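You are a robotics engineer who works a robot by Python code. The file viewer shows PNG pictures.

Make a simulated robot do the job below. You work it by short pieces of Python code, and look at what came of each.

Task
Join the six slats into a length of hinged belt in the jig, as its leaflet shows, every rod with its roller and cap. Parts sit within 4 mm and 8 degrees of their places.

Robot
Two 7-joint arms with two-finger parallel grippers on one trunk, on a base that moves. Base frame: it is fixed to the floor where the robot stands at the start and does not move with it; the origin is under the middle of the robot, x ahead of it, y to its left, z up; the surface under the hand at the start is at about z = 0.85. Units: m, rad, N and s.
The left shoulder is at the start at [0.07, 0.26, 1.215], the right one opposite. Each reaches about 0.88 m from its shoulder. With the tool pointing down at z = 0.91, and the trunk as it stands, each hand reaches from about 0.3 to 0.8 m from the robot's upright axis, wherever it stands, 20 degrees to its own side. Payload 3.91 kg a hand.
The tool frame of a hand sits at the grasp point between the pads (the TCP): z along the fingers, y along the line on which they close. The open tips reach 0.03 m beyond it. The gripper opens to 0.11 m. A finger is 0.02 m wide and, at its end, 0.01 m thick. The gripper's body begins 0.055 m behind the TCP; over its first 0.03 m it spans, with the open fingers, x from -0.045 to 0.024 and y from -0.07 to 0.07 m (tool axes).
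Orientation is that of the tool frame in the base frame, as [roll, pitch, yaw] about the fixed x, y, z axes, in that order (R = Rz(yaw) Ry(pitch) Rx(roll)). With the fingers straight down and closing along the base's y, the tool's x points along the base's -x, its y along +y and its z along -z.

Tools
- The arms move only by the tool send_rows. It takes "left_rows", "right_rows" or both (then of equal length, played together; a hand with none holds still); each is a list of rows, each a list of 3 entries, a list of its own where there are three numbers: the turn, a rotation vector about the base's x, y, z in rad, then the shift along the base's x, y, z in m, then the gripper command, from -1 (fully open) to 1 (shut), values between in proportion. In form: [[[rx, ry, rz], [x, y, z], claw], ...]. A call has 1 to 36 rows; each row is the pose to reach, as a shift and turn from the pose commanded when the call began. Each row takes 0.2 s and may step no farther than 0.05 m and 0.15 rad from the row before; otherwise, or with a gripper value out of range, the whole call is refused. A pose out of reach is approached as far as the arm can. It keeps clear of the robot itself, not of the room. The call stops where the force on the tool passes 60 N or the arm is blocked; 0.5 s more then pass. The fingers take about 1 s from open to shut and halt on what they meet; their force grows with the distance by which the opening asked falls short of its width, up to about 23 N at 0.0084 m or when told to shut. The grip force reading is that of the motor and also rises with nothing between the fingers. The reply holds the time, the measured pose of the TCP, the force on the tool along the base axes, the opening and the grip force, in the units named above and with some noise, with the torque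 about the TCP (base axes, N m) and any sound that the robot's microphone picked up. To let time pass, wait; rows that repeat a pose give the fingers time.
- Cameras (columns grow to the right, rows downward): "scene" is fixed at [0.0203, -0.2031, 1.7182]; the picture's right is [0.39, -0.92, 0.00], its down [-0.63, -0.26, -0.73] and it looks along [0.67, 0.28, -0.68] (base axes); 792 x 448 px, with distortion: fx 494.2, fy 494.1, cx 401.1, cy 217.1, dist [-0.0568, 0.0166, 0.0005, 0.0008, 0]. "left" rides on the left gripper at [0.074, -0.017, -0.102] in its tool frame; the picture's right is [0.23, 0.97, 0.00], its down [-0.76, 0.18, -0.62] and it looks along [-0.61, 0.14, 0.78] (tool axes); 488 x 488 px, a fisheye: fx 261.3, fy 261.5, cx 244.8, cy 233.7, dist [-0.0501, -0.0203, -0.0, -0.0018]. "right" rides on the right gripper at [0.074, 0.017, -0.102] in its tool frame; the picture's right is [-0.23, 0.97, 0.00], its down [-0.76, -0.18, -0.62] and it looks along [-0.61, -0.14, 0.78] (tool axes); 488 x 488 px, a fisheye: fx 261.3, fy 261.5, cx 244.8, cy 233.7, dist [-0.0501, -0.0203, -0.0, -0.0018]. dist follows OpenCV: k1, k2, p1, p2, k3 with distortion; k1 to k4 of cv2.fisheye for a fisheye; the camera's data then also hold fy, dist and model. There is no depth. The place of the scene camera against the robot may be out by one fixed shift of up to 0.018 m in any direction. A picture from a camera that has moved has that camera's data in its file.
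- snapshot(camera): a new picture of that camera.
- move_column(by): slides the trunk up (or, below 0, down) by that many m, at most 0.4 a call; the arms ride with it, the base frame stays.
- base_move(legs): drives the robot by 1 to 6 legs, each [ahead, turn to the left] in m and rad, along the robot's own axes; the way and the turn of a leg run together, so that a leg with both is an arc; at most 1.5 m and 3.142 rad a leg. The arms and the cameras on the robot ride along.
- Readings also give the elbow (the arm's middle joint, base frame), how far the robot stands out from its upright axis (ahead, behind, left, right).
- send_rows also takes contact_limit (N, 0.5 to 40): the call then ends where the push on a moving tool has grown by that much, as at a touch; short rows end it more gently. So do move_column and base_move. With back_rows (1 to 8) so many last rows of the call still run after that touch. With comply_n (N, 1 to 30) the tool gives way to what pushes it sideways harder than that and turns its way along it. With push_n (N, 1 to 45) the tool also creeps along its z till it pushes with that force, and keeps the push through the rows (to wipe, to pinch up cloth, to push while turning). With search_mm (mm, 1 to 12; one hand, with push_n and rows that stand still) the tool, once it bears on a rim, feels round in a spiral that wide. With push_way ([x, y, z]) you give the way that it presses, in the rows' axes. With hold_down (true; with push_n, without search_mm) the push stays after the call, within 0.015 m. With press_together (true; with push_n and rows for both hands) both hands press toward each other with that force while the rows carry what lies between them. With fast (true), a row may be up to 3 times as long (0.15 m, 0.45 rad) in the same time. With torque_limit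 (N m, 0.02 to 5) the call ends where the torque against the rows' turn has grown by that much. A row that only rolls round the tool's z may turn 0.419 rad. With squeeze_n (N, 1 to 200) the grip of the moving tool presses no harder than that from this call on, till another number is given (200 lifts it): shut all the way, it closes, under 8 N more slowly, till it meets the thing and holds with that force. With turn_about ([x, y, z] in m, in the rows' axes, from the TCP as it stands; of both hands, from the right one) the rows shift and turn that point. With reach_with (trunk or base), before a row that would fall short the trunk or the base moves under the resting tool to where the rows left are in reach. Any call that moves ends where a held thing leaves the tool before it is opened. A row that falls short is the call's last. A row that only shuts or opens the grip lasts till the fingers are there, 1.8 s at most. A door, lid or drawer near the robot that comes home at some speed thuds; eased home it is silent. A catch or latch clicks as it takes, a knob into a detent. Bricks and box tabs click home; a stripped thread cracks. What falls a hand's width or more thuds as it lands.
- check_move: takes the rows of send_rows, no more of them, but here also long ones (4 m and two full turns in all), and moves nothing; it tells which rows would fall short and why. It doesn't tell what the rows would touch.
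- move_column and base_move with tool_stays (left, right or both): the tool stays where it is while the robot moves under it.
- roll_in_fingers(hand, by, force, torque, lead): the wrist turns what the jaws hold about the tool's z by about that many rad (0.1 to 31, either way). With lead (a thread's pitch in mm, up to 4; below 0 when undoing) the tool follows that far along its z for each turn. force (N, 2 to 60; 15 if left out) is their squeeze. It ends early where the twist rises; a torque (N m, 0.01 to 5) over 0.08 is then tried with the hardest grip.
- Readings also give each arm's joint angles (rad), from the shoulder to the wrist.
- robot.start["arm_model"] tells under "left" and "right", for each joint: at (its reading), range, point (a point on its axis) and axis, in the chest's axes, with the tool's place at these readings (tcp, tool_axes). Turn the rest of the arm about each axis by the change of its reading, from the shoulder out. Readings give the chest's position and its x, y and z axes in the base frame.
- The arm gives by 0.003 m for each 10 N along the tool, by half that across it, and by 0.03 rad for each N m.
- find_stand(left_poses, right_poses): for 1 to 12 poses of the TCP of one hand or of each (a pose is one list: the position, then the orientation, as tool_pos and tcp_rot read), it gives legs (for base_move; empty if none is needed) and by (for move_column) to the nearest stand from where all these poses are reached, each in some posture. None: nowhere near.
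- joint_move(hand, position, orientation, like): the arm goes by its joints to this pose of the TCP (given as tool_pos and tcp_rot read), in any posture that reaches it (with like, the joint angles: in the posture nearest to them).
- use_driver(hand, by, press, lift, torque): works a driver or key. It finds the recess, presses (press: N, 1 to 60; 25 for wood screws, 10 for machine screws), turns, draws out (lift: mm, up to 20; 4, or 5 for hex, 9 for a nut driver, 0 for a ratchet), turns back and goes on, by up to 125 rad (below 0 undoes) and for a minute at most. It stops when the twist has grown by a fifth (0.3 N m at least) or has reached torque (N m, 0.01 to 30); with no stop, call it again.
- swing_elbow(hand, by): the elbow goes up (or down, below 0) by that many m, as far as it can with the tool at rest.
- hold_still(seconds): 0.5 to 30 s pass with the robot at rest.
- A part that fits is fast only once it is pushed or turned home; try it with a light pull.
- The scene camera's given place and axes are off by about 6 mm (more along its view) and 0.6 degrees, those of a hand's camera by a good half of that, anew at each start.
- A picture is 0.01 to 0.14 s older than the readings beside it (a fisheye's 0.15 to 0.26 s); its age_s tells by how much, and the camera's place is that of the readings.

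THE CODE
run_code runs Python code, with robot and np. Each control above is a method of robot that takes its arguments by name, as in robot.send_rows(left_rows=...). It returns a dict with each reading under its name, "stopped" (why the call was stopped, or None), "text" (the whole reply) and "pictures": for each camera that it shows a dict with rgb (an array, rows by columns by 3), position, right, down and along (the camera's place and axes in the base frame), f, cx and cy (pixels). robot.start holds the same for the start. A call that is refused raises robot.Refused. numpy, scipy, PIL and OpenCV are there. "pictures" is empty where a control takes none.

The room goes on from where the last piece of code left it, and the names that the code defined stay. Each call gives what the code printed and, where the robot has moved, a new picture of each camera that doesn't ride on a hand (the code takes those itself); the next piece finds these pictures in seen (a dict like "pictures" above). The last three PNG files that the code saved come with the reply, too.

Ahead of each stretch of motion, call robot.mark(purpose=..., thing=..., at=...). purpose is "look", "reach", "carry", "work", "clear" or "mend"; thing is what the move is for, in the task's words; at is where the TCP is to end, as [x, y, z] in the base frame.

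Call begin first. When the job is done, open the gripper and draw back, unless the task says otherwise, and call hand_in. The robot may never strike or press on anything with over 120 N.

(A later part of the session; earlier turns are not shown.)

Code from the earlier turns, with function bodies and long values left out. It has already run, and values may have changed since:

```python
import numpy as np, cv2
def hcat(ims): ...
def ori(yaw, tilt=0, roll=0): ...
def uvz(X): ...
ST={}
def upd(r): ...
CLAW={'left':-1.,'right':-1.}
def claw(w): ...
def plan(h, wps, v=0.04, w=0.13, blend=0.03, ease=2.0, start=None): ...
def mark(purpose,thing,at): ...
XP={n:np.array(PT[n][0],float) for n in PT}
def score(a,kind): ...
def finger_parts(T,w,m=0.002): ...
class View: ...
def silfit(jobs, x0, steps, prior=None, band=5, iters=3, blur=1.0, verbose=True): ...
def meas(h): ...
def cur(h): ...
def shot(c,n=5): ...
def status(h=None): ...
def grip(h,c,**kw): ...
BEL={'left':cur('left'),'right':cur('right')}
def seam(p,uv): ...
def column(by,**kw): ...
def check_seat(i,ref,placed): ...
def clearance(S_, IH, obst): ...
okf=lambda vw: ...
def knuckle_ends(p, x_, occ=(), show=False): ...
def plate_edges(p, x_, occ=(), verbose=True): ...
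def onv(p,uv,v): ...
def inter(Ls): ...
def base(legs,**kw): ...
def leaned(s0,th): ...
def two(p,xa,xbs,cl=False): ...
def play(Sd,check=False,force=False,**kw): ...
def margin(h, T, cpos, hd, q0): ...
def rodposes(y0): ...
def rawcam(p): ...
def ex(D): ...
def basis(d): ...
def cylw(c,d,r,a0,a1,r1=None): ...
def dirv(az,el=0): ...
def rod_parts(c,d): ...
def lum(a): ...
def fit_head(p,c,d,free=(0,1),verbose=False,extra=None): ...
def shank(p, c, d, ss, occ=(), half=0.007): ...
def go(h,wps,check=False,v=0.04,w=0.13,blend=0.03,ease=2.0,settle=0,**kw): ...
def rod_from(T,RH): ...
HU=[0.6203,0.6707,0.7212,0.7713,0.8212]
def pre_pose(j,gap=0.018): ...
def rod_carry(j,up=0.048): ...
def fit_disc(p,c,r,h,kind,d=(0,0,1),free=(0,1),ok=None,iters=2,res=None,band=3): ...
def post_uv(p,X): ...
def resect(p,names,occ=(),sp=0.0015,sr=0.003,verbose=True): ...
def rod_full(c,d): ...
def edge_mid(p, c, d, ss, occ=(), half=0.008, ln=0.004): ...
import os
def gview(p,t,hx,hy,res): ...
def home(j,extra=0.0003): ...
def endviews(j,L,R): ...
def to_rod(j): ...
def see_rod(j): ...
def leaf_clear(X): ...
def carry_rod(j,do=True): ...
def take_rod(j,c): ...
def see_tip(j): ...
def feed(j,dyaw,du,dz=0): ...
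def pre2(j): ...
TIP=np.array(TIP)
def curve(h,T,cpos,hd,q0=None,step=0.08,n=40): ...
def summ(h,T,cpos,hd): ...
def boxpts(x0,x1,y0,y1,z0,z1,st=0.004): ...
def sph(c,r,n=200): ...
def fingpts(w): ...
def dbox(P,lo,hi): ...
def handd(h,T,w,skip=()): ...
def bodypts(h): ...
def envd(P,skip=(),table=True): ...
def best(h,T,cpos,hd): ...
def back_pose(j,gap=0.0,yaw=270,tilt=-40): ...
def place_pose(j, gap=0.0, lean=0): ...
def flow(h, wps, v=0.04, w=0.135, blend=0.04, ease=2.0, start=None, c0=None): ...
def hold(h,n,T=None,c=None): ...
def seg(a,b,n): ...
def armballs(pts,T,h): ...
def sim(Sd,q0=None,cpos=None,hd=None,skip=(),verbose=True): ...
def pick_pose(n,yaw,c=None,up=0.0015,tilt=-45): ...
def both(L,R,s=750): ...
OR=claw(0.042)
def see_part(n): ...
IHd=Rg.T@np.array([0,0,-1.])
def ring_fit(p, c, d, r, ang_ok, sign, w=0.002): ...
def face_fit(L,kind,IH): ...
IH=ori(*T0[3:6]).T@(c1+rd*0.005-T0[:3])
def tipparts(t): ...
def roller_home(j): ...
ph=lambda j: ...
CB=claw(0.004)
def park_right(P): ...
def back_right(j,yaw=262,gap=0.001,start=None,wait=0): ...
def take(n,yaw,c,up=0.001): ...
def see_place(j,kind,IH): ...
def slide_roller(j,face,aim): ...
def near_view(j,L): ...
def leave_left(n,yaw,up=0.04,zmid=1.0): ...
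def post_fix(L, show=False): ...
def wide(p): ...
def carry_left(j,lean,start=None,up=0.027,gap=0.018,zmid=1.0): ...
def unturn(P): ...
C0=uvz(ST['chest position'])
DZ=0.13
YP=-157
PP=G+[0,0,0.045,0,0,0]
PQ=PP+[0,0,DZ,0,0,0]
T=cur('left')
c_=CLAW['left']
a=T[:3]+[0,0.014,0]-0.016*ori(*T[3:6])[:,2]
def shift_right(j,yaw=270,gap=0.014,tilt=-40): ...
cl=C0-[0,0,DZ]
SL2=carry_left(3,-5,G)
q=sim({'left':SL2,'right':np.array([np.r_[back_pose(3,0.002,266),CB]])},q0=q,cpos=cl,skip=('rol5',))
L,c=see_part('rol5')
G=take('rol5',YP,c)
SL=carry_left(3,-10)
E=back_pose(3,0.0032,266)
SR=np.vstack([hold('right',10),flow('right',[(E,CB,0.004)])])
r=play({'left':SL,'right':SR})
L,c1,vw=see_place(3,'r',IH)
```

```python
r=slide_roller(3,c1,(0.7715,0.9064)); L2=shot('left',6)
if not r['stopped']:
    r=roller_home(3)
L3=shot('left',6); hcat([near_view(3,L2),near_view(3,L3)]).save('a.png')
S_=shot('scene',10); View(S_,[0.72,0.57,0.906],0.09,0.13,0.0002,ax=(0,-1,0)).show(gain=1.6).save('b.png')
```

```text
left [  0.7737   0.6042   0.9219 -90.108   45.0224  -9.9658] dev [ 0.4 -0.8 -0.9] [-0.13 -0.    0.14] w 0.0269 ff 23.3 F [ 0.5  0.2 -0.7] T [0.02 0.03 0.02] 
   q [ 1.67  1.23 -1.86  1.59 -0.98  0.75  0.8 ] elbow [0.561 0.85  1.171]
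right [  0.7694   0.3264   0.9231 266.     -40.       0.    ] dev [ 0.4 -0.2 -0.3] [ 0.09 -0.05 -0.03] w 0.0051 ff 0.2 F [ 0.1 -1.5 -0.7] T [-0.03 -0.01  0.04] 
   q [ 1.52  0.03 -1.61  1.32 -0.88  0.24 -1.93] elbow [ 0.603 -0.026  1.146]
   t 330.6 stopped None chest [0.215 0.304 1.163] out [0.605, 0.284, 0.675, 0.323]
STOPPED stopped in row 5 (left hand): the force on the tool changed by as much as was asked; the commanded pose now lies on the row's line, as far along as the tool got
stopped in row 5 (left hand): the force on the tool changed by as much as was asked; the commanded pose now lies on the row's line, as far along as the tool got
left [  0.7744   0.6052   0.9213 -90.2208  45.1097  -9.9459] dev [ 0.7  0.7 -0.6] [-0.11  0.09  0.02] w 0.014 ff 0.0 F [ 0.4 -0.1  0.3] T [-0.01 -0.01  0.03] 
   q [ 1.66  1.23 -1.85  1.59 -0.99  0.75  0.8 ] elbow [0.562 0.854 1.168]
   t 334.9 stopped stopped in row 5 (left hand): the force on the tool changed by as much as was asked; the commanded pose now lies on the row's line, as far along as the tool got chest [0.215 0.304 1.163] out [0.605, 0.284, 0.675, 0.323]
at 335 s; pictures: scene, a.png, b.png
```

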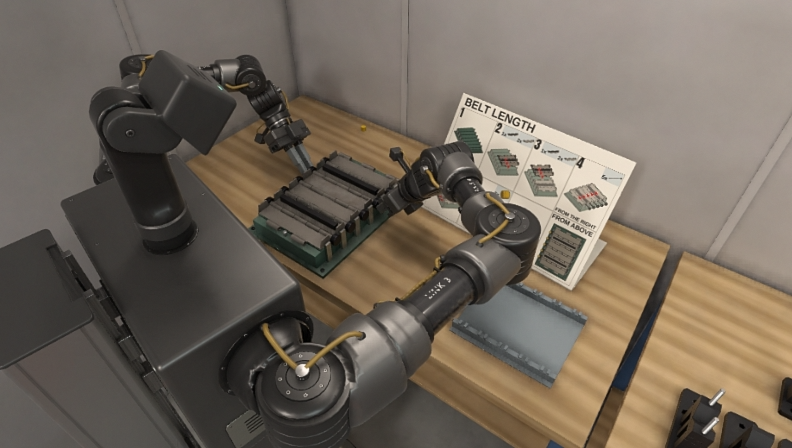

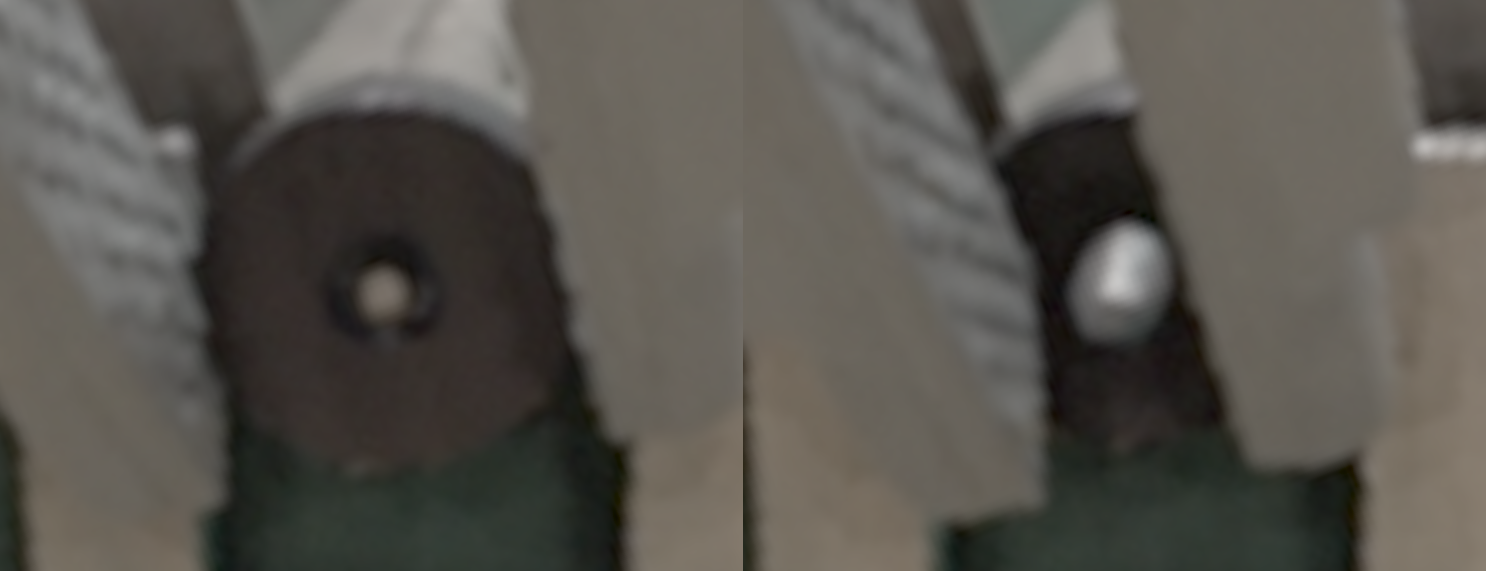

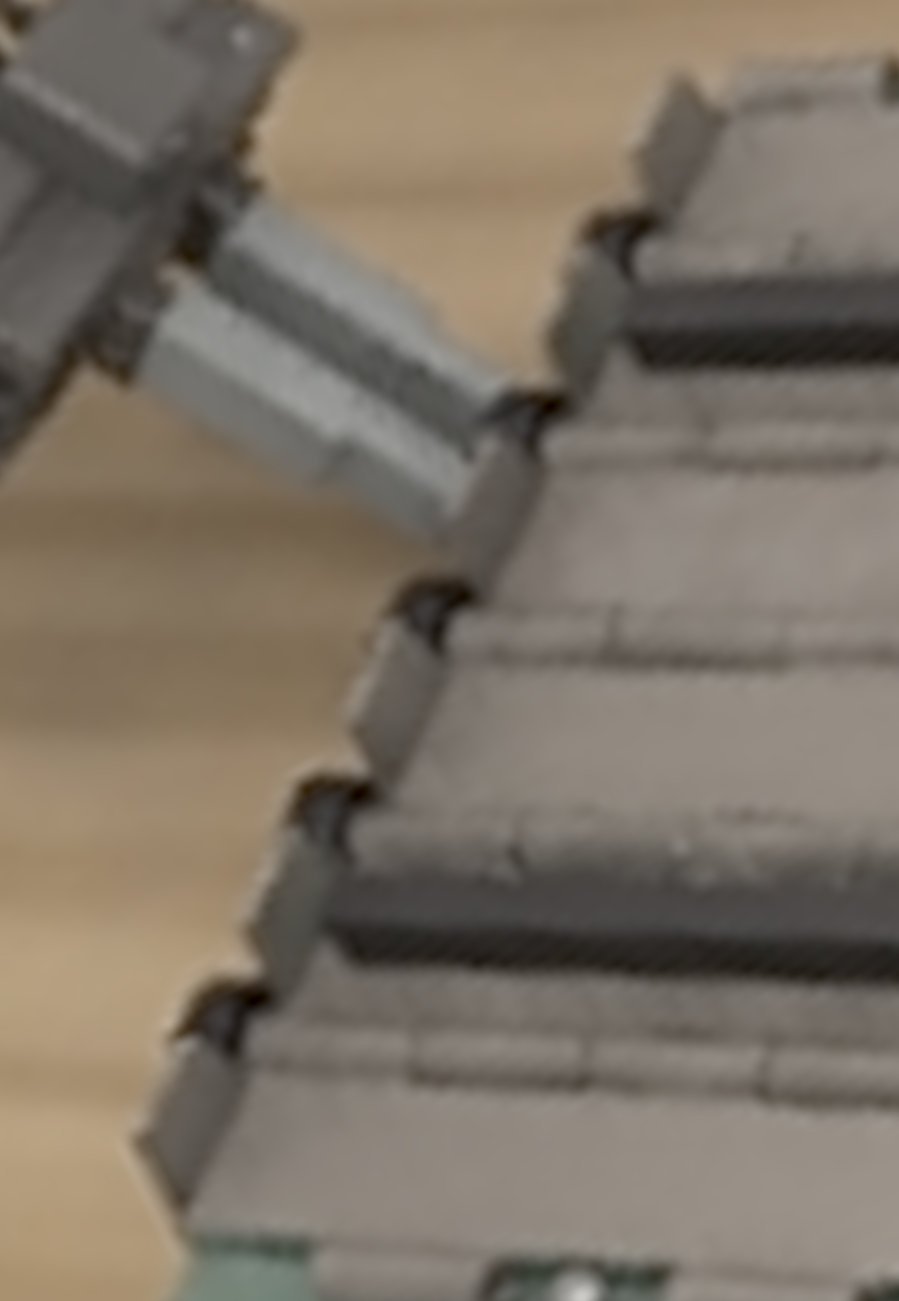

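```python
YP=-182; SL=leave_left('cap5',YP); SL=np.vstack([SL,SL[-1:]])
q=sim({'left':SL},skip=('cap5',)); print(play({'left':SL},check=True)['text'])
G=pick_pose('cap5',YP,up=0.003); sim({'left':carry_left(3,-10,G,up=0.018)},q0=q,skip=('cap5',))
mark('reach','cap',G)
r=play({'left':SL}); status()
L,c=see_part('cap5')
```

```text
left err 0.0001@19 margin 0.24 j5@6 ev 0.851@1 body 60 tips@0 fing -11 tips@0 arm 46 #6@1 q [ 1.79  0.79 -2.3   1.19 -0.46 -0.14 -0.89]
right err 0.0000@0 margin 0.43 j2@0 ev -0.025@0 body 66 belt@0 fing 2 belt@0 arm 130 #13@0 q [ 1.52  0.03 -1.61  1.31 -0.88  0.24 -1.94]
   rows 22 arms apart 206@0
every row is in reach
left err 0.0001@20 margin 0.10 j5@14 ev 0.855@20 body 44 table@0 fing 15 tips@20 arm 42 #6@20 q [ 1.64  1.26 -1.75  1.51 -1.17  0.78  0.67]
right err 0.0000@0 margin 0.43 j2@0 ev -0.025@0 body 66 belt@0 fing 2 belt@0 arm 130 #13@0 q [ 1.52  0.03 -1.61  1.31 -0.88  0.24 -1.94]
   rows 23 arms apart 233@20
left [   1.054     0.6437    0.9198 -181.8938  -45.0772   -0.0602] dev [-0.2  0.1  0.6] [ 0.21 -0.15 -0.12] w 0.028 ff 0.1 F [-0.3 -0.2  0.2] T [-0.02 -0.01  0.02] 
   q [ 1.7   0.82 -2.12  1.17 -0.52 -0.19 -0.99] elbow [0.663 0.74  1.191]
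right [  0.7694   0.3264   0.9231 266.     -40.       0.    ] dev [ 0.4 -0.2 -0.3] [ 0.09 -0.05 -0.03] w 0.0051 ff 0.0 F [-0.4 -0.2 -0.3] T [-0.01 -0.02 -0.01] 
   q [ 1.51  0.03 -1.61  1.31 -0.87  0.24 -1.94] elbow [ 0.602 -0.027  1.147]
   t 339.3 stopped None chest [0.215 0.302 1.169] out [0.78, 0.284, 0.597, 0.323]
cap5 [1.0691 0.642  0.8575] d [ 0.6 -1.2 -0. ]
at 339 s; pictures: scene, a.png
```

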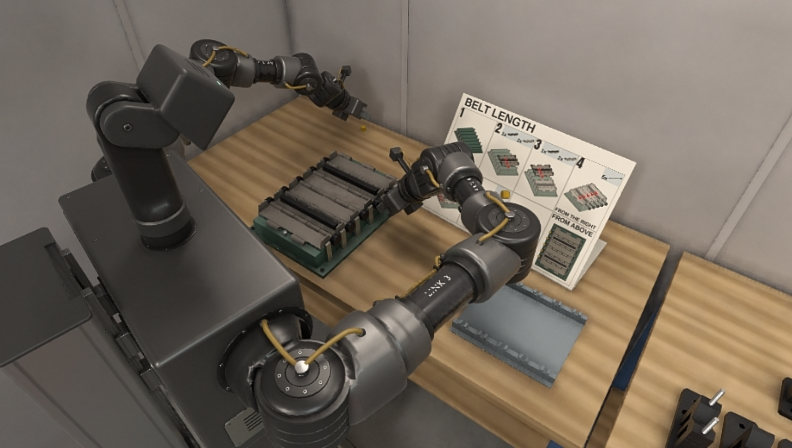

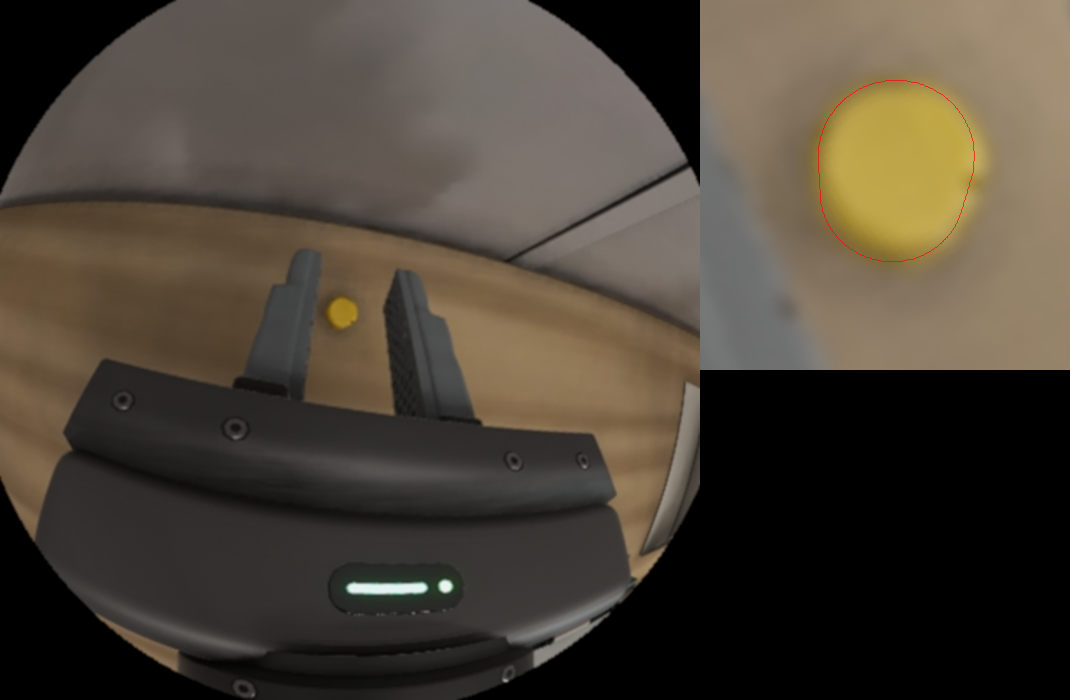

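```python
def cap_in_hand(L,IHc):
    T=L['tool']; Rt=ori(*T[3:6]); d=Rt@IHd; c=T[:3]+Rt@IHc; _,e,f=basis(d); ex_=np.cross(Rt[:,1],d)
    vw=View(L,c,0.014,0.014,0.0001,ax=Rt[:,1]); fp=finger_parts(T,L['w'],0.0003)
    vw.ok=vw.mask(fp,1)<0.5
    y=silfit([(vw,lambda y:[cylw(c+y[0]*ex_+y[1]*Rt[:,1],d,0.0068,-0.0075,0.0075)],score(vw.img,'y'),None)],np.zeros(2),[1e-4]*2,iters=3,band=3,verbose=False)
    c2=c+y[0]*ex_+y[1]*Rt[:,1]; print('cap shift in hand',np.round(y*1e3,2)); return c2,d,vw
G=take('cap5',YP,c,up=0.0025); Rg=ori(*G[3:6]); IHC=Rg.T@(c-G[:3]); print(IHC)
SL=carry_left(3,-10,up=0.016,gap=0.016); sim({'left':SL})
mark('carry','cap',place_pose(3,-0.01,-10))
r=play({'left':SL}); status()
def see_cap(j):
    L=shot('left',10); cc,d,v0=cap_in_hand(L,IHC); print('cap',cc,d); post_fix(L)
    vw=View(L,TIP[j]+[0,0,0.006],0.02,0.02,0.00005,ax=(-1,0,0))
    hcat([vw.show(gain=1.9),vw.show(tipparts(TIP[j])+[cylw(cc,d,0.0068,-0.0075,0.0075)],each=True,gain=1.9)]).save('a.png'); return L,cc,d
L,cc,d=see_cap(3); wide(L).save('b.png')
```

```text
F before [ 0.1 -1.   0.1] w 0.0143 22.8 [-0.5 -0.6  0.5]
[-0.0061  0.      0.0265]
left err 0.0001@20 margin 0.10 j5@11 ev 0.853@20 body 44 table@0 fing 13 tips@20 arm 44 #6@20 q [ 1.6   1.26 -1.72  1.51 -1.16  0.77  0.66]
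right err 0.0000@0 margin 0.42 j2@0 ev -0.026@0 body 66 belt@0 fing 2 belt@0 arm 130 #13@0 q [ 1.51  0.02 -1.61  1.3  -0.87  0.24 -1.94]
   rows 23 arms apart 231@20
left [  0.7738   0.6346   0.9362 -89.9806  44.8526  -9.9401] dev [-0.7 -0.6 -0.6] [ 0.04 -0.29  0.12] w 0.0143 ff 23.3 F [-0.3 -0.5 -0.2] T [0.01 0.   0.01] 
   q [ 1.68  1.25 -1.84  1.52 -1.09  0.79  0.69] elbow [0.554 0.855 1.182]
right [  0.7694   0.3264   0.9231 266.     -40.       0.    ] dev [ 0.4 -0.2 -0.3] [ 0.09 -0.05 -0.03] w 0.0051 ff 0.0 F [ 0.7 -0.6 -0.5] T [ 0.01 -0.01  0.04] 
   q [ 1.51  0.03 -1.61  1.31 -0.87  0.24 -1.94] elbow [ 0.603 -0.026  1.144]
   t 346.2 stopped None chest [0.214 0.303 1.17 ] out [0.605, 0.284, 0.676, 0.323]
cap shift in hand [0.12 0.49]
cap [0.7718 0.6116 0.9217] [-0.0001 -1.     -0.0025]
camera shift [-0.26  0.37  0.69] 33 {'u0': np.float64(0.7), 'z0': np.float64(-0.1), 'u1': np.float64(0.5), 'u2': np.float64(0.3), 'z2': np.float64(0.1), 'u3': np.float64(-0.2), 'u4': np.float64(0.6), 'u5': np.float64(0.0)}
at 346 s; pictures: scene, a.png, b.png
```

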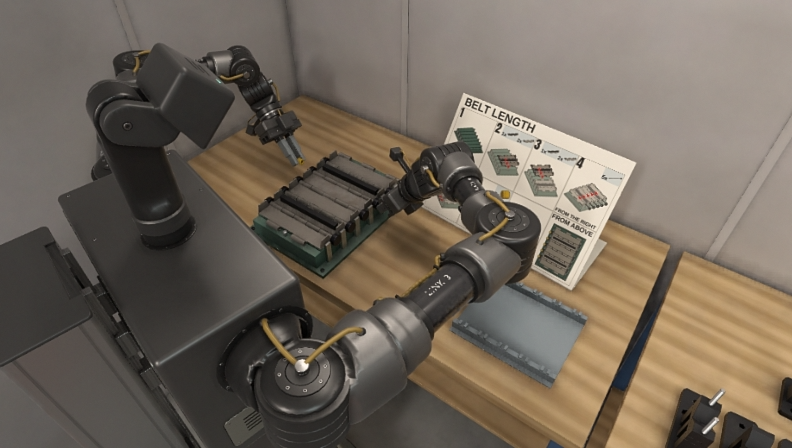

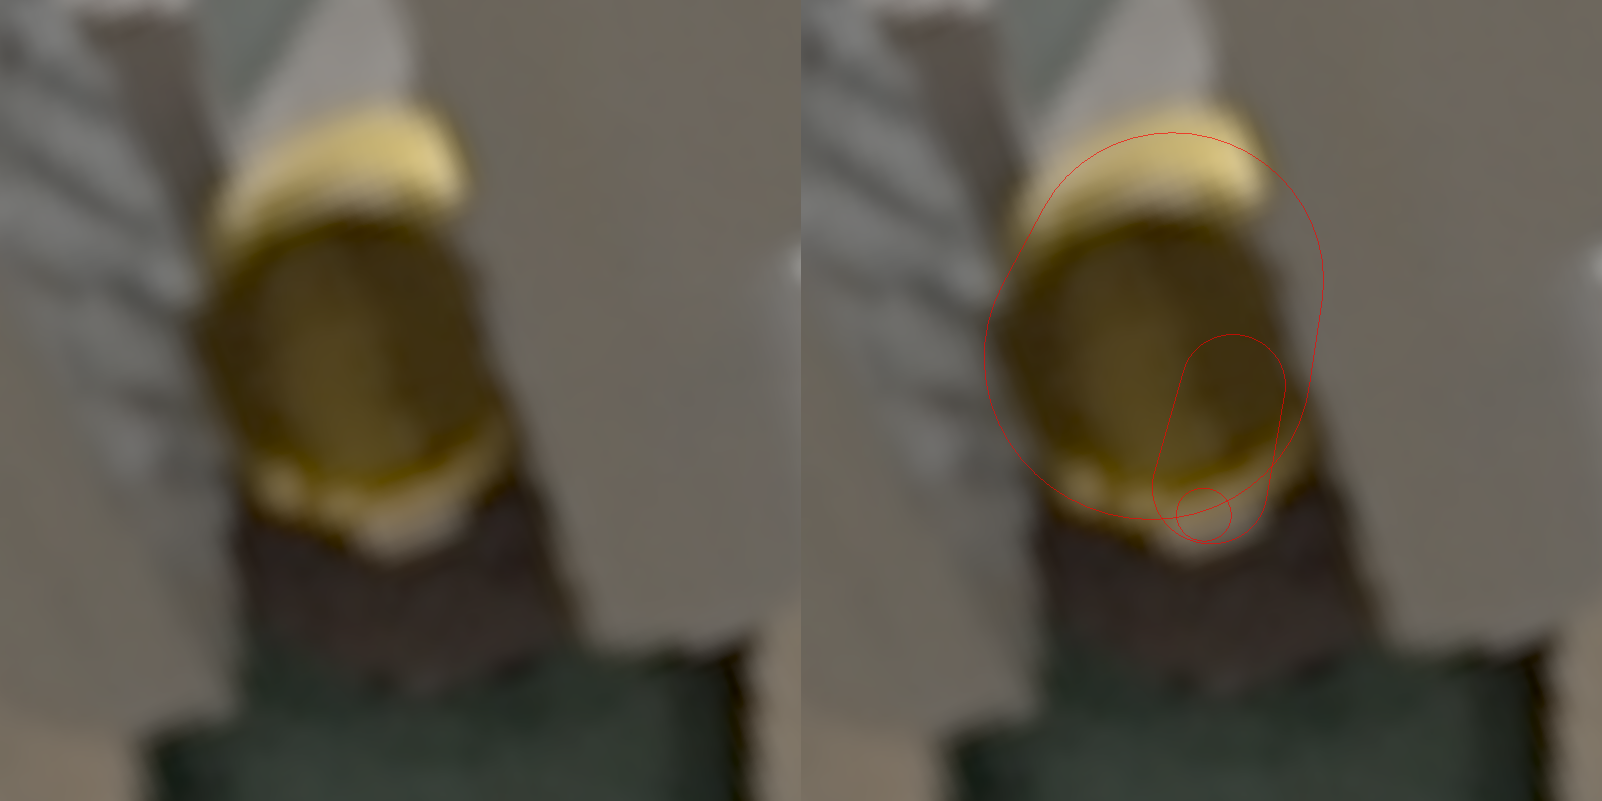

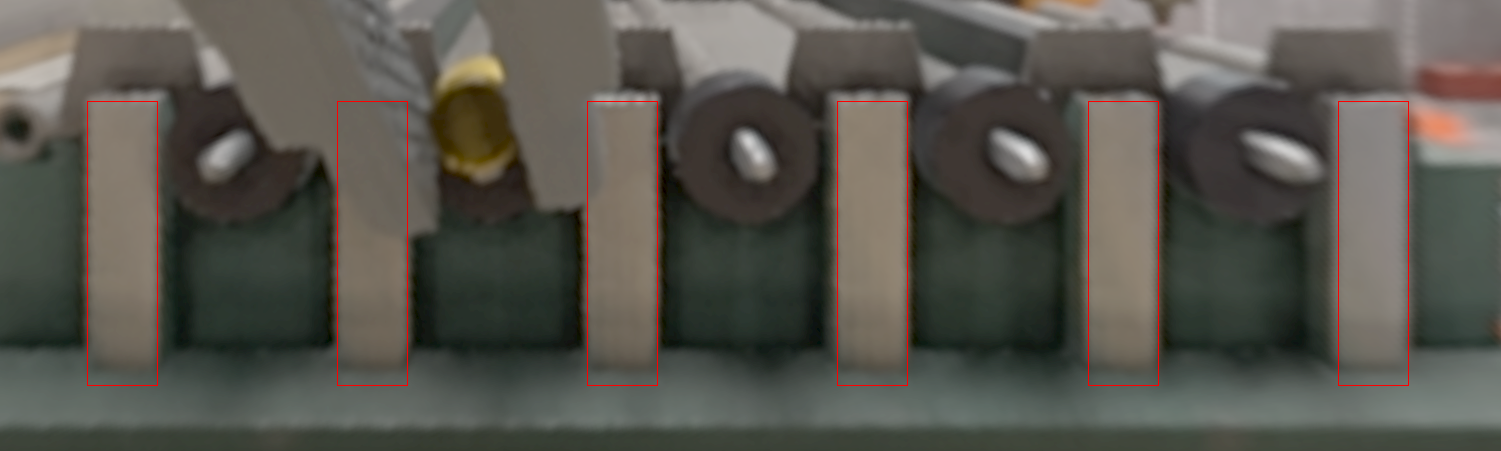

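```python
def cap_state(tag=''):
    T=meas('left'); Tr=meas('right'); cc=T[:3]+ori(*T[3:6])@IHC
    print(tag,'open end v %.4f'%(cc[1]-0.0075),'cmd %.4f'%((BEL['left'][:3]+ori(*BEL['left'][3:6])@IHC)[1]-0.0075),'right v %.4f cmd %.4f'%(Tr[1],BEL['right'][1]),'FL',np.round(uvz(ST['left_contact_force']),1),'FR',np.round(uvz(ST['right_contact_force']),1),'w',ST['left_grip_width'],'t',ST['clock'])
def slide_cap(j,cc,aim,vend=0.579,lim=3):
    T=cur('left'); A=T+[aim[0]-cc[0],-0.007,aim[1]-cc[2],0,0,0]; E=A.copy(); E[1]=T[1]+vend-(cc[1]-0.0075); M=A.copy(); M[1]=T[1]+0.592-(cc[1]-0.0075)
    S=plan('left',[np.r_[A,1],np.r_[M,1,0.004],np.r_[E,1,0.002]],v=0.005,blend=0.003,ease=1)
    mark('work','cap onto rod %d'%(j+1),E)
    r=play({'left':np.vstack([S,S[-1:]])},contact_limit=lim,gain=0); cap_state(); return r,E
cc[0]=0.7716
r,E3=slide_cap(3,cc,(0.7720,0.9061)); status(); print(r['text'])
L2=shot('left',6); R2=shot('right',6)
hcat([near_view(3,L2),View(R2,[HU[3],0.356,0.906],0.03,0.022,0.00008,ax=(1,0,0)).show(gain=1.8)]).save('a.png')
```

```text
open end v 0.5797 cmd 0.5790 right v 0.3261 cmd 0.3264 FL [ 0.   0.7 -0.5] FR [-0.3 -0.3 -0.1] w 0.0143 t 349.0
left [  0.7742   0.6095   0.9206 -89.9806  44.8526  -9.9401] dev [-0.4  0.6  0.6] [-0.03 -0.17  0.07] w 0.0143 ff 23.1 F [ 0.   0.7 -0.5] T [0.03 0.03 0.01] 
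   q [ 1.62  1.23 -1.81  1.57 -1.01  0.74  0.77] elbow [0.561 0.847 1.171]
right [  0.7694   0.3264   0.9231 266.     -40.       0.    ] dev [ 0.4 -0.2 -0.3] [ 0.09 -0.05 -0.03] w 0.0051 ff 0.1 F [-0.3 -0.3 -0.1] T [-0.01  0.01  0.01] 
   q [ 1.51  0.03 -1.61  1.31 -0.87  0.24 -1.94] elbow [ 0.603 -0.026  1.144]
   t 349.0 stopped None chest [0.214 0.303 1.17 ] out [0.605, 0.284, 0.674, 0.323]
clock: 349.0
left_tool_pos: [0.8888, 0.4272, 0.9213]
left_tcp_rot: [-2.901, 0.766, 1.519]
left_contact_force: [0.2, 0.7, -0.5]
left_wrist_torque: [0.04, 0.02, 0.01]
left_grip_width: 0.0143
left_finger_force: 23.1
left_joint angles: [1.616, 1.232, -1.81, 1.573, -1.007, 0.738, 0.77]
left_elbow: [0.7326, 0.7043, 1.1709]
right_tool_pos: [0.822, 0.1499, 0.9235]
right_tcp_rot: [-3.14, -0.698, 1.281]
right_contact_force: [-0.4, -0.2, -0.1]
right_wrist_torque: [-0.01, 0.01, 0.01]
right_grip_width: 0.0051
right_finger_force: 0.1
right_joint angles: [1.508, 0.031, -1.613, 1.309, -0.869, 0.236, -1.944]
right_elbow: [0.5825, -0.157, 1.1436]
left joints allow a turn about the tool's z of: [3.84, -2.269]
trunk travel left (down, up): [-0.68, 0.26]
robot x, y, heading: [0.2768, 0.2471, -0.437]
stands out: [0.605, 0.284, 0.674, 0.323]
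chest position: [0.2754, 0.2494, 1.1703]
chest axes: [[0.908, -0.419, -0.0003], [0.419, 0.908, -0.0003], [0.0004, 0.0001, 1.0]]
at 349 s; pictures: scene, a.png
```

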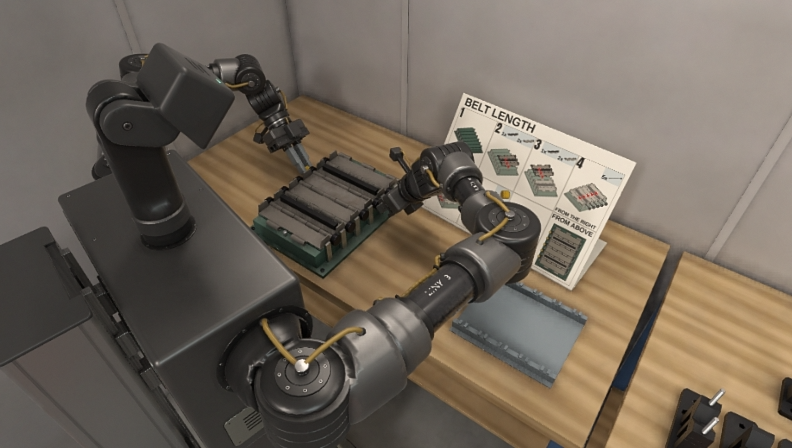

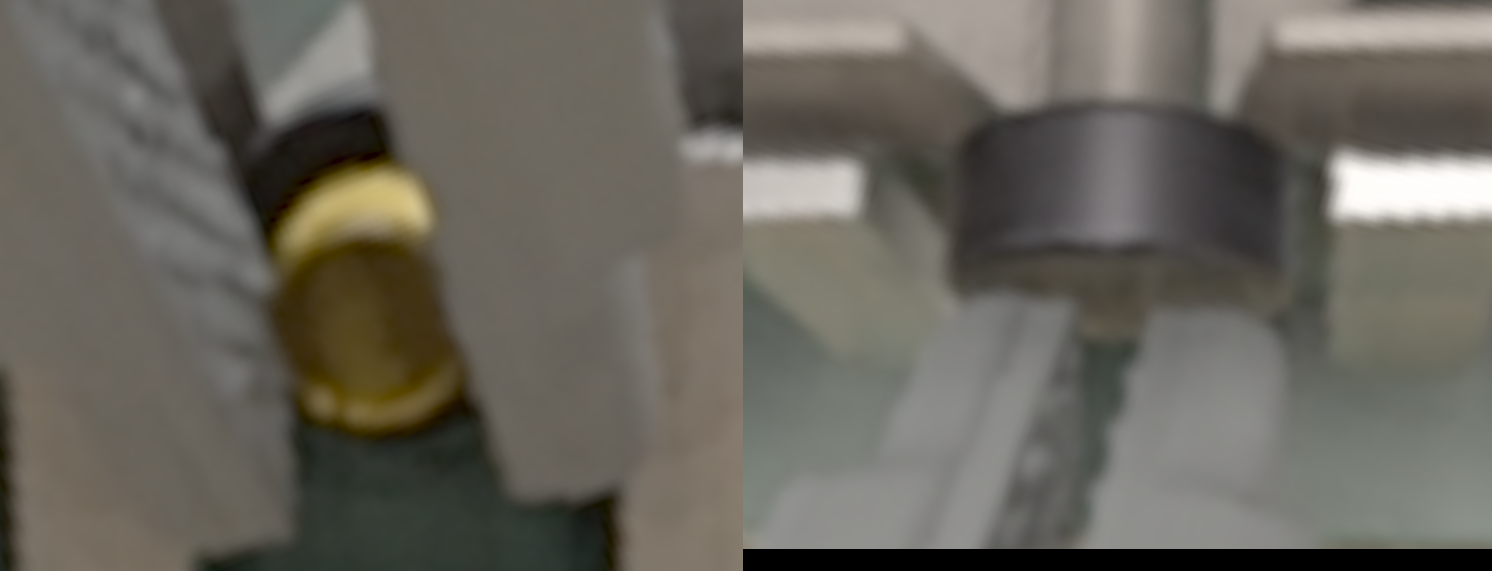

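```python
def squeeze(dl,dr,n=4,**kw):
    SL=np.c_[cur('left')+np.linspace(0,1,n+1)[1:,None]*[0,-dl,0,0,0,0],np.full(n,CLAW['left'])]; SR=np.c_[cur('right')+np.linspace(0,1,n+1)[1:,None]*[0,dr,0,0,0,0],np.full(n,CLAW['right'])]
    r=play({'left':np.vstack([SL,SL[-1:]]),'right':np.vstack([SR,SR[-1:]])},gain=0,**kw); cap_state(); return r
mark('work','cap pressed home on rod 4',cur('left')-[0,0.003,0,0,0,0])
r=squeeze(0.003,0.0012)
print({k:v for k,v in r.items() if 'sound' in k.lower() or 'mean' in k})
L3=shot('left',6); R3=shot('right',6)
hcat([near_view(3,L3),View(R3,[HU[3],0.356,0.906],0.03,0.022,0.00008,ax=(1,0,0)).show(gain=1.8)]).save('a.png')
```

```text
heard: snap
 open end v 0.5780 cmd 0.5760 right v 0.3254 cmd 0.3276 FL [-0.8  4.1 -0.5] FR [-0.2 -4.1  0. ] w 0.0143 t 350.2
{}
at 350 s; pictures: scene, a.png
```

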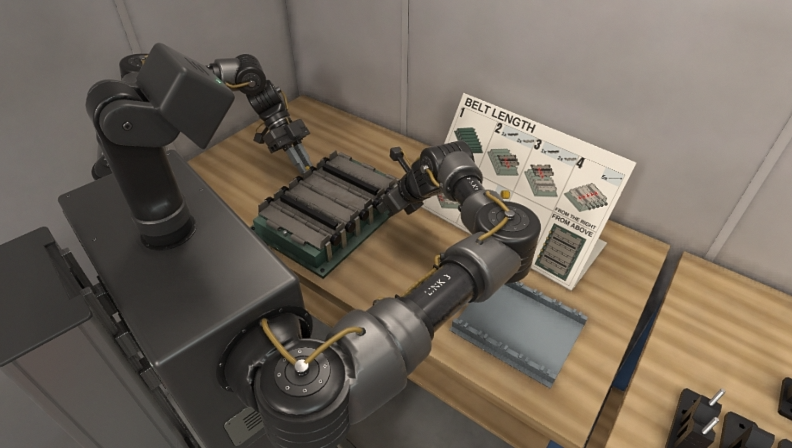

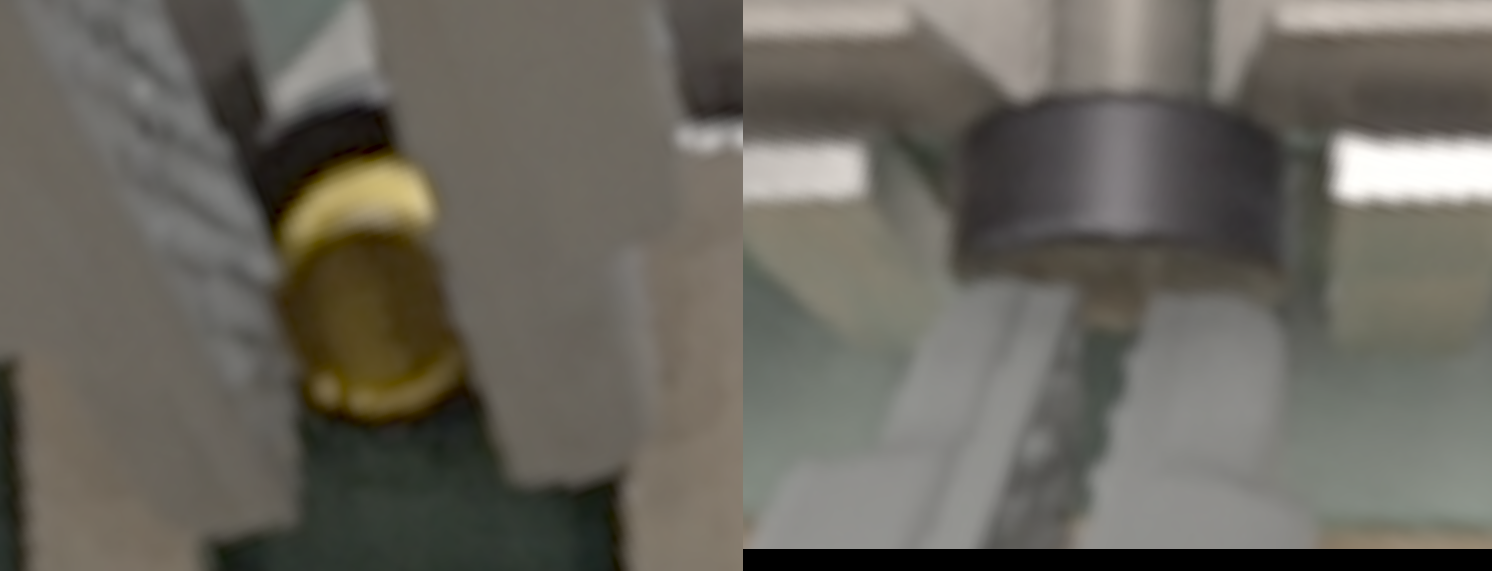

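```python
mark('work','light pull on the cap of rod 4',cur('left')+[0,0.005,0,0,0,0])
r=squeeze(-0.0055,-0.003)
L3=shot('left',6); R3=shot('right',6)
hcat([near_view(3,L3),View(R3,[HU[3],0.356,0.906],0.03,0.022,0.00008,ax=(1,0,0)).show(gain=1.8)]).save('a.png')
```

```text
open end v 0.5795 cmd 0.5815 right v 0.3228 cmd 0.3246 FL [ 1.  -4.3 -1. ] FR [ 1.  -0.1  0.3] w 0.0143 t 351.4
at 351 s; pictures: scene, a.png
```

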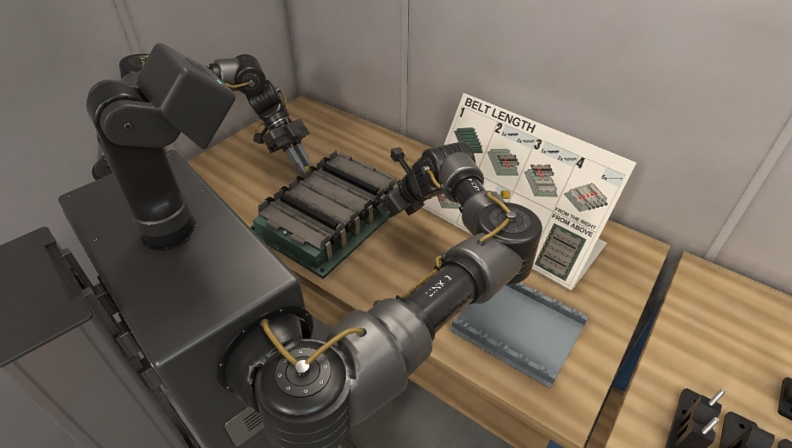

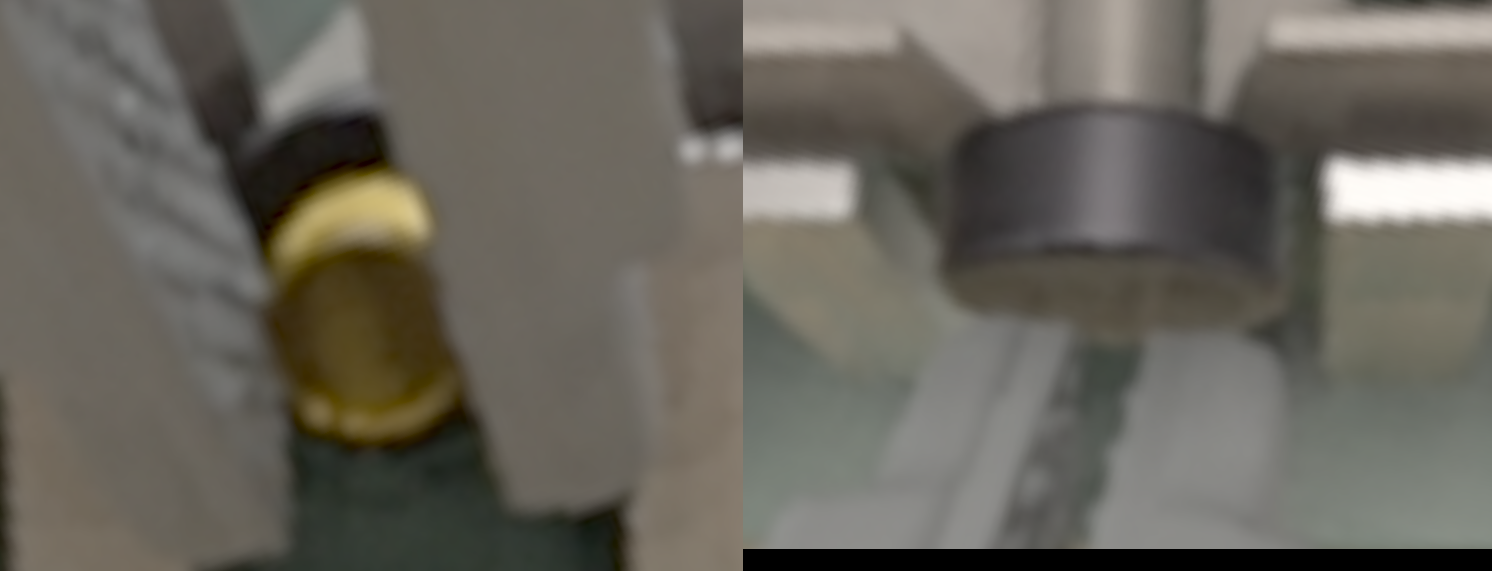

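```python
OC=claw(0.028); mark('clear','cap of rod 4',cur('left')); grip('left',OC); cap_state()
C0=uvz(ST['chest position'])
for z in (1.17,1.28,1.32):
    cp=np.r_[C0[:2],z]
    o=[(n+str(y),best('left',pick_pose(n,y),cp,-12.4)) for n,ys in [('cap4',(-215,-230)),('cap3',(-225,-240)),('cap1',(-225,-240)),('cap2',(-230,-245))] for y in ys]
    o+=[('b%d/%d'%(j,y),best('right',back_pose(j,0,y,t),cp,-12.4)) for j,y,t in[(0,270,-40),(2,270,-40),(4,266,-40),(4,266,-48)]]
    print(z,' '.join('%s %.2f'%(n,v[0]) for n,v in o))
    print('   ',' '.join('p%d/%d m%.2f ev%.3f'%((j,l)+best('left',place_pose(j,0.016,l),cp,-12.4)) for j,l in[(0,-30),(0,-36),(1,-24),(2,-14),(4,0)]))
```

```text
open end v 0.5809 cmd 0.5815 right v 0.3248 cmd 0.3246 FL [ 0.8  1.  -0.2] FR [-0.5 -0.5  0.3] w 0.0283 t 352.5
1.17 cap4-215 0.43 cap4-230 0.63 cap3-225 0.40 cap3-240 0.57 cap1-225 0.00 cap1-240 0.17 cap2-230 0.06 cap2-245 0.35 b0/270 0.56 b2/270 0.48 b4/266 0.31 b4/266 0.38
    p0/-30 m0.38 ev0.894 p0/-36 m0.36 ev0.886 p1/-24 m0.41 ev0.882 p2/-14 m0.46 ev0.874 p4/0 m0.59 ev0.845
1.28 cap4-215 0.61 cap4-230 0.69 cap3-225 0.54 cap3-240 0.60 cap1-225 0.09 cap1-240 0.40 cap2-230 0.55 cap2-245 0.55 b0/270 0.56 b2/270 0.45 b4/266 0.24 b4/266 0.30
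    p0/-30 m0.59 ev0.876 p0/-36 m0.53 ev0.866 p1/-24 m0.60 ev0.864 p2/-14 m0.66 ev0.857 p4/0 m0.71 ev0.826
1.32 cap4-215 0.61 cap4-230 0.68 cap3-225 0.54 cap3-240 0.59 cap1-225 0.53 cap1-240 0.50 cap2-230 0.55 cap2-245 0.63 b0/270 0.56 b2/270 0.43 b4/266 0.19 b4/266 0.25
    p0/-30 m0.61 ev0.866 p0/-36 m0.60 ev0.854 p1/-24 m0.64 ev0.853 p2/-14 m0.67 ev0.846 p4/0 m0.73 ev0.813
at 352 s; pictures: scene
```

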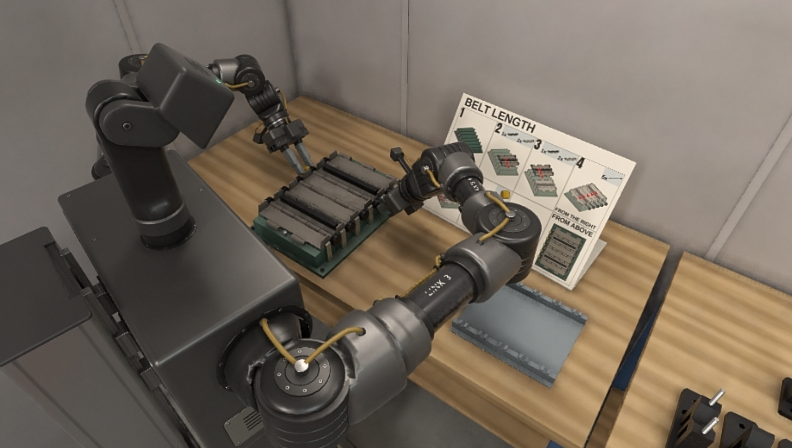

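```python
TIP[3]=[0.7718,0.5908,0.9063]
YP=-232; SL=leave_left('cap4',YP); SL=np.vstack([SL,SL[-1:]]); PARK4=np.array([0.70,-0.02,0.965,264,-44,0]); SR=park_right(PARK4)
q=sim({'left':SL,'right':SR},skip=('cap4',)); print(play({'left':SL,'right':SR},check=True)['text'])
def back_right(j,yaw=270,gap=0.0025,start=None,wait=0,tilt=-40):
    T=cur('right') if start is None else np.array(start,float); E=back_pose(j,gap,yaw,tilt); a=E[:3]+[0,-0.022,0.004]
    S=flow('right',[(*a,1.0,CB),(E,CB,0.008)],blend=0.012,start=T,c0=CLAW['right'] if start is None else CB)
    return np.vstack([hold('right',wait,T,S[0,6]),S]) if wait else S
G=pick_pose('cap4',YP,up=0.0025); SL2=carry_left(4,0,G,up=0.018,gap=0.016); SR2=back_right(4,266,0.0028,PARK4,11,-46)
q=sim({'left':SL2,'right':SR2},q0=q,skip=('cap4',)); print(len(SL2),len(SR2))
```

```text
left err 0.0002@24 margin 0.29 j5@4 ev 0.854@2 body 64 tips@0 fing -6 tips@0 arm 43 #6@2 q [ 1.65  0.22 -1.89  1.91 -0.75 -0.65 -0.77]
right err 0.0001@11 margin 0.44 j2@0 ev -0.031@0 body 72 belt@0 fing 9 belt@0 arm 131 #13@0 q [ 1.59  0.83 -1.61  1.64 -0.98  0.57 -2.28]
   rows 27 arms apart 112@24
every row is in reach
left err 0.0000@25 margin 0.30 j5@21 ev 0.849@22 body 43 table@0 fing 13 tips@25 arm 48 #6@22 q [ 1.59  1.22 -1.71  1.42 -1.06  0.72  0.58]
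right err 0.0001@21 margin 0.37 j2@23 ev -0.001@23 body 31 leaflet@23 fing 1 belt@23 arm 78 #13@23 q [ 1.48 -0.04 -1.63  1.02 -0.8   0.42 -2.1 ]
   rows 28 arms apart 112@2
28 24
at 352 s; pictures: scene
```

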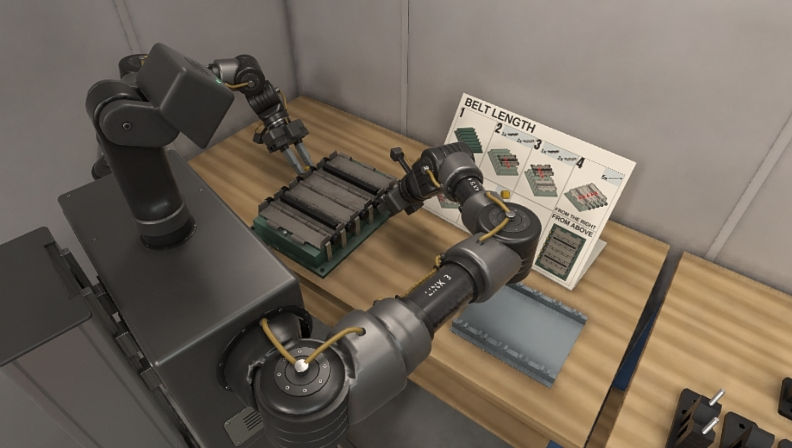

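```python
def see_cap(j):
    L=shot('left',10); cc,d,v0=cap_in_hand(L,IHC); T=L['tool']; Rt=ori(*T[3:6]); y=(cc-T[:3])@Rt[:,1]; cc=cc-Rt[:,1]*(y-0.0002); print('cap',cc,d); x=post_fix(L)
    vw=View(L,TIP[j]+[0,0,0.006],0.02,0.02,0.00005,ax=(-1,0,0))
    hcat([vw.show(gain=1.9),vw.show(tipparts(TIP[j])+[cylw(cc,d,0.0073,-0.006,0.0075),cylw(cc,d,0.0058,-0.0075,-0.0074)],each=True,gain=1.9)]).save('a.png'); wide(L).save('b.png'); return L,cc,d
mark('reach','cap',G)
r=play({'left':SL,'right':SR}); assert not r['stopped']; status()
L,c=see_part('cap4'); os.rename('a.png','c.png'); assert np.linalg.norm(c-XP['cap4'])<0.004
G=take('cap4',YP,c,up=0.0025)
SL=carry_left(4,0,up=0.018,gap=0.016); SR=back_right(4,266,0.0028,None,11,-46); sim({'left':SL,'right':SR})
mark('carry','cap',place_pose(4,-0.01,0))
r=play({'left':SL,'right':SR}); status()
L,cc,d=see_cap(4)
```

```text
left [   0.744     0.1557    0.9198 -232.0785  -44.9275   -0.0811] dev [0.1 0.9 0.6] [-0.16  0.15 -0.16] w 0.0283 ff 0.1 F [-0.4  0.3  0.2] T [-0.02 -0.   -0.01] 
   q [ 1.64  0.22 -1.87  1.91 -0.76 -0.65 -0.78] elbow [0.715 0.519 1.19 ]
right [  0.7005  -0.02     0.9649 264.0069 -43.9585   0.046 ] dev [ 1.1  0.  -0.1] [0.01 0.08 0.09] w 0.0051 ff 0.1 F [ 0.4  0.7 -0.8] T [-0.06 -0.03 -0.01] 
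   q [ 1.57  0.84 -1.59  1.65 -0.99  0.56 -2.28] elbow [ 0.442 -0.28   1.173]
   t 358.0 stopped None chest [0.216 0.304 1.173] out [0.613, 0.284, 0.381, 0.592]
cap4 [0.7517 0.1432 0.8575] d [-1.2 -0.7 -0.2]
F before [ 0.  -0.6 -0.9] w 0.0142 23.1 [-0.7  0.   0.1]
left err 0.0001@0 margin 0.29 j5@21 ev 0.848@22 body 43 table@0 fing 13 tips@25 arm 49 #6@22 q [ 1.6   1.22 -1.71  1.42 -1.06  0.73  0.58]
right err 0.0001@21 margin 0.36 j2@23 ev -0.002@23 body 31 leaflet@23 fing 1 belt@23 arm 78 #13@23 q [ 1.48 -0.04 -1.62  1.02 -0.81  0.42 -2.1 ]
   rows 28 arms apart 111@2
left [  0.8207   0.635    0.9386 -89.8129  44.9919   0.0745] dev [-0.7 -0.2 -0.3] [ 0.37 -0.02  0.15] w 0.0141 ff 23.4 F [-0.3 -0.9 -1.1] T [-0.    0.01 -0.01] 
   q [ 1.57  1.22 -1.68  1.42 -1.07  0.71  0.57] elbow [0.568 0.846 1.17 ]
right [  0.8193   0.3248   0.9198 266.1003 -46.0365  -0.1356] dev [ 0.1 -0.9 -0.9] [ 0.2  -0.07 -0.27] w 0.0047 ff 0.0 F [ 0.2 -2.8  0.3] T [-0.06  0.01  0.  ] 
   q [ 1.48 -0.03 -1.63  1.03 -0.81  0.42 -2.1 ] elbow [ 0.605 -0.005  1.135]
   t 366.0 stopped None chest [0.215 0.303 1.173] out [0.661, 0.284, 0.669, 0.323]
cap shift in hand [0.92 0.61]
cap [0.821  0.612  0.9232] [ 0.0033 -1.     -0.0001]
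camera shift [ 0.78 -0.24  0.3 ] 36 {'u0': np.float64(0.1), 'z0': np.float64(-0.1), 'u1': np.float64(0.9), 'z1': np.float64(-0.0), 'u2': np.float64(0.4), 'u3': np.float64(0.4), 'z3': np.float64(0.3), 'u4': np.float64(-0.3), 'u5': np.float64(0.2)}
at 366 s; pictures: scene, c.png, a.png, b.png
```

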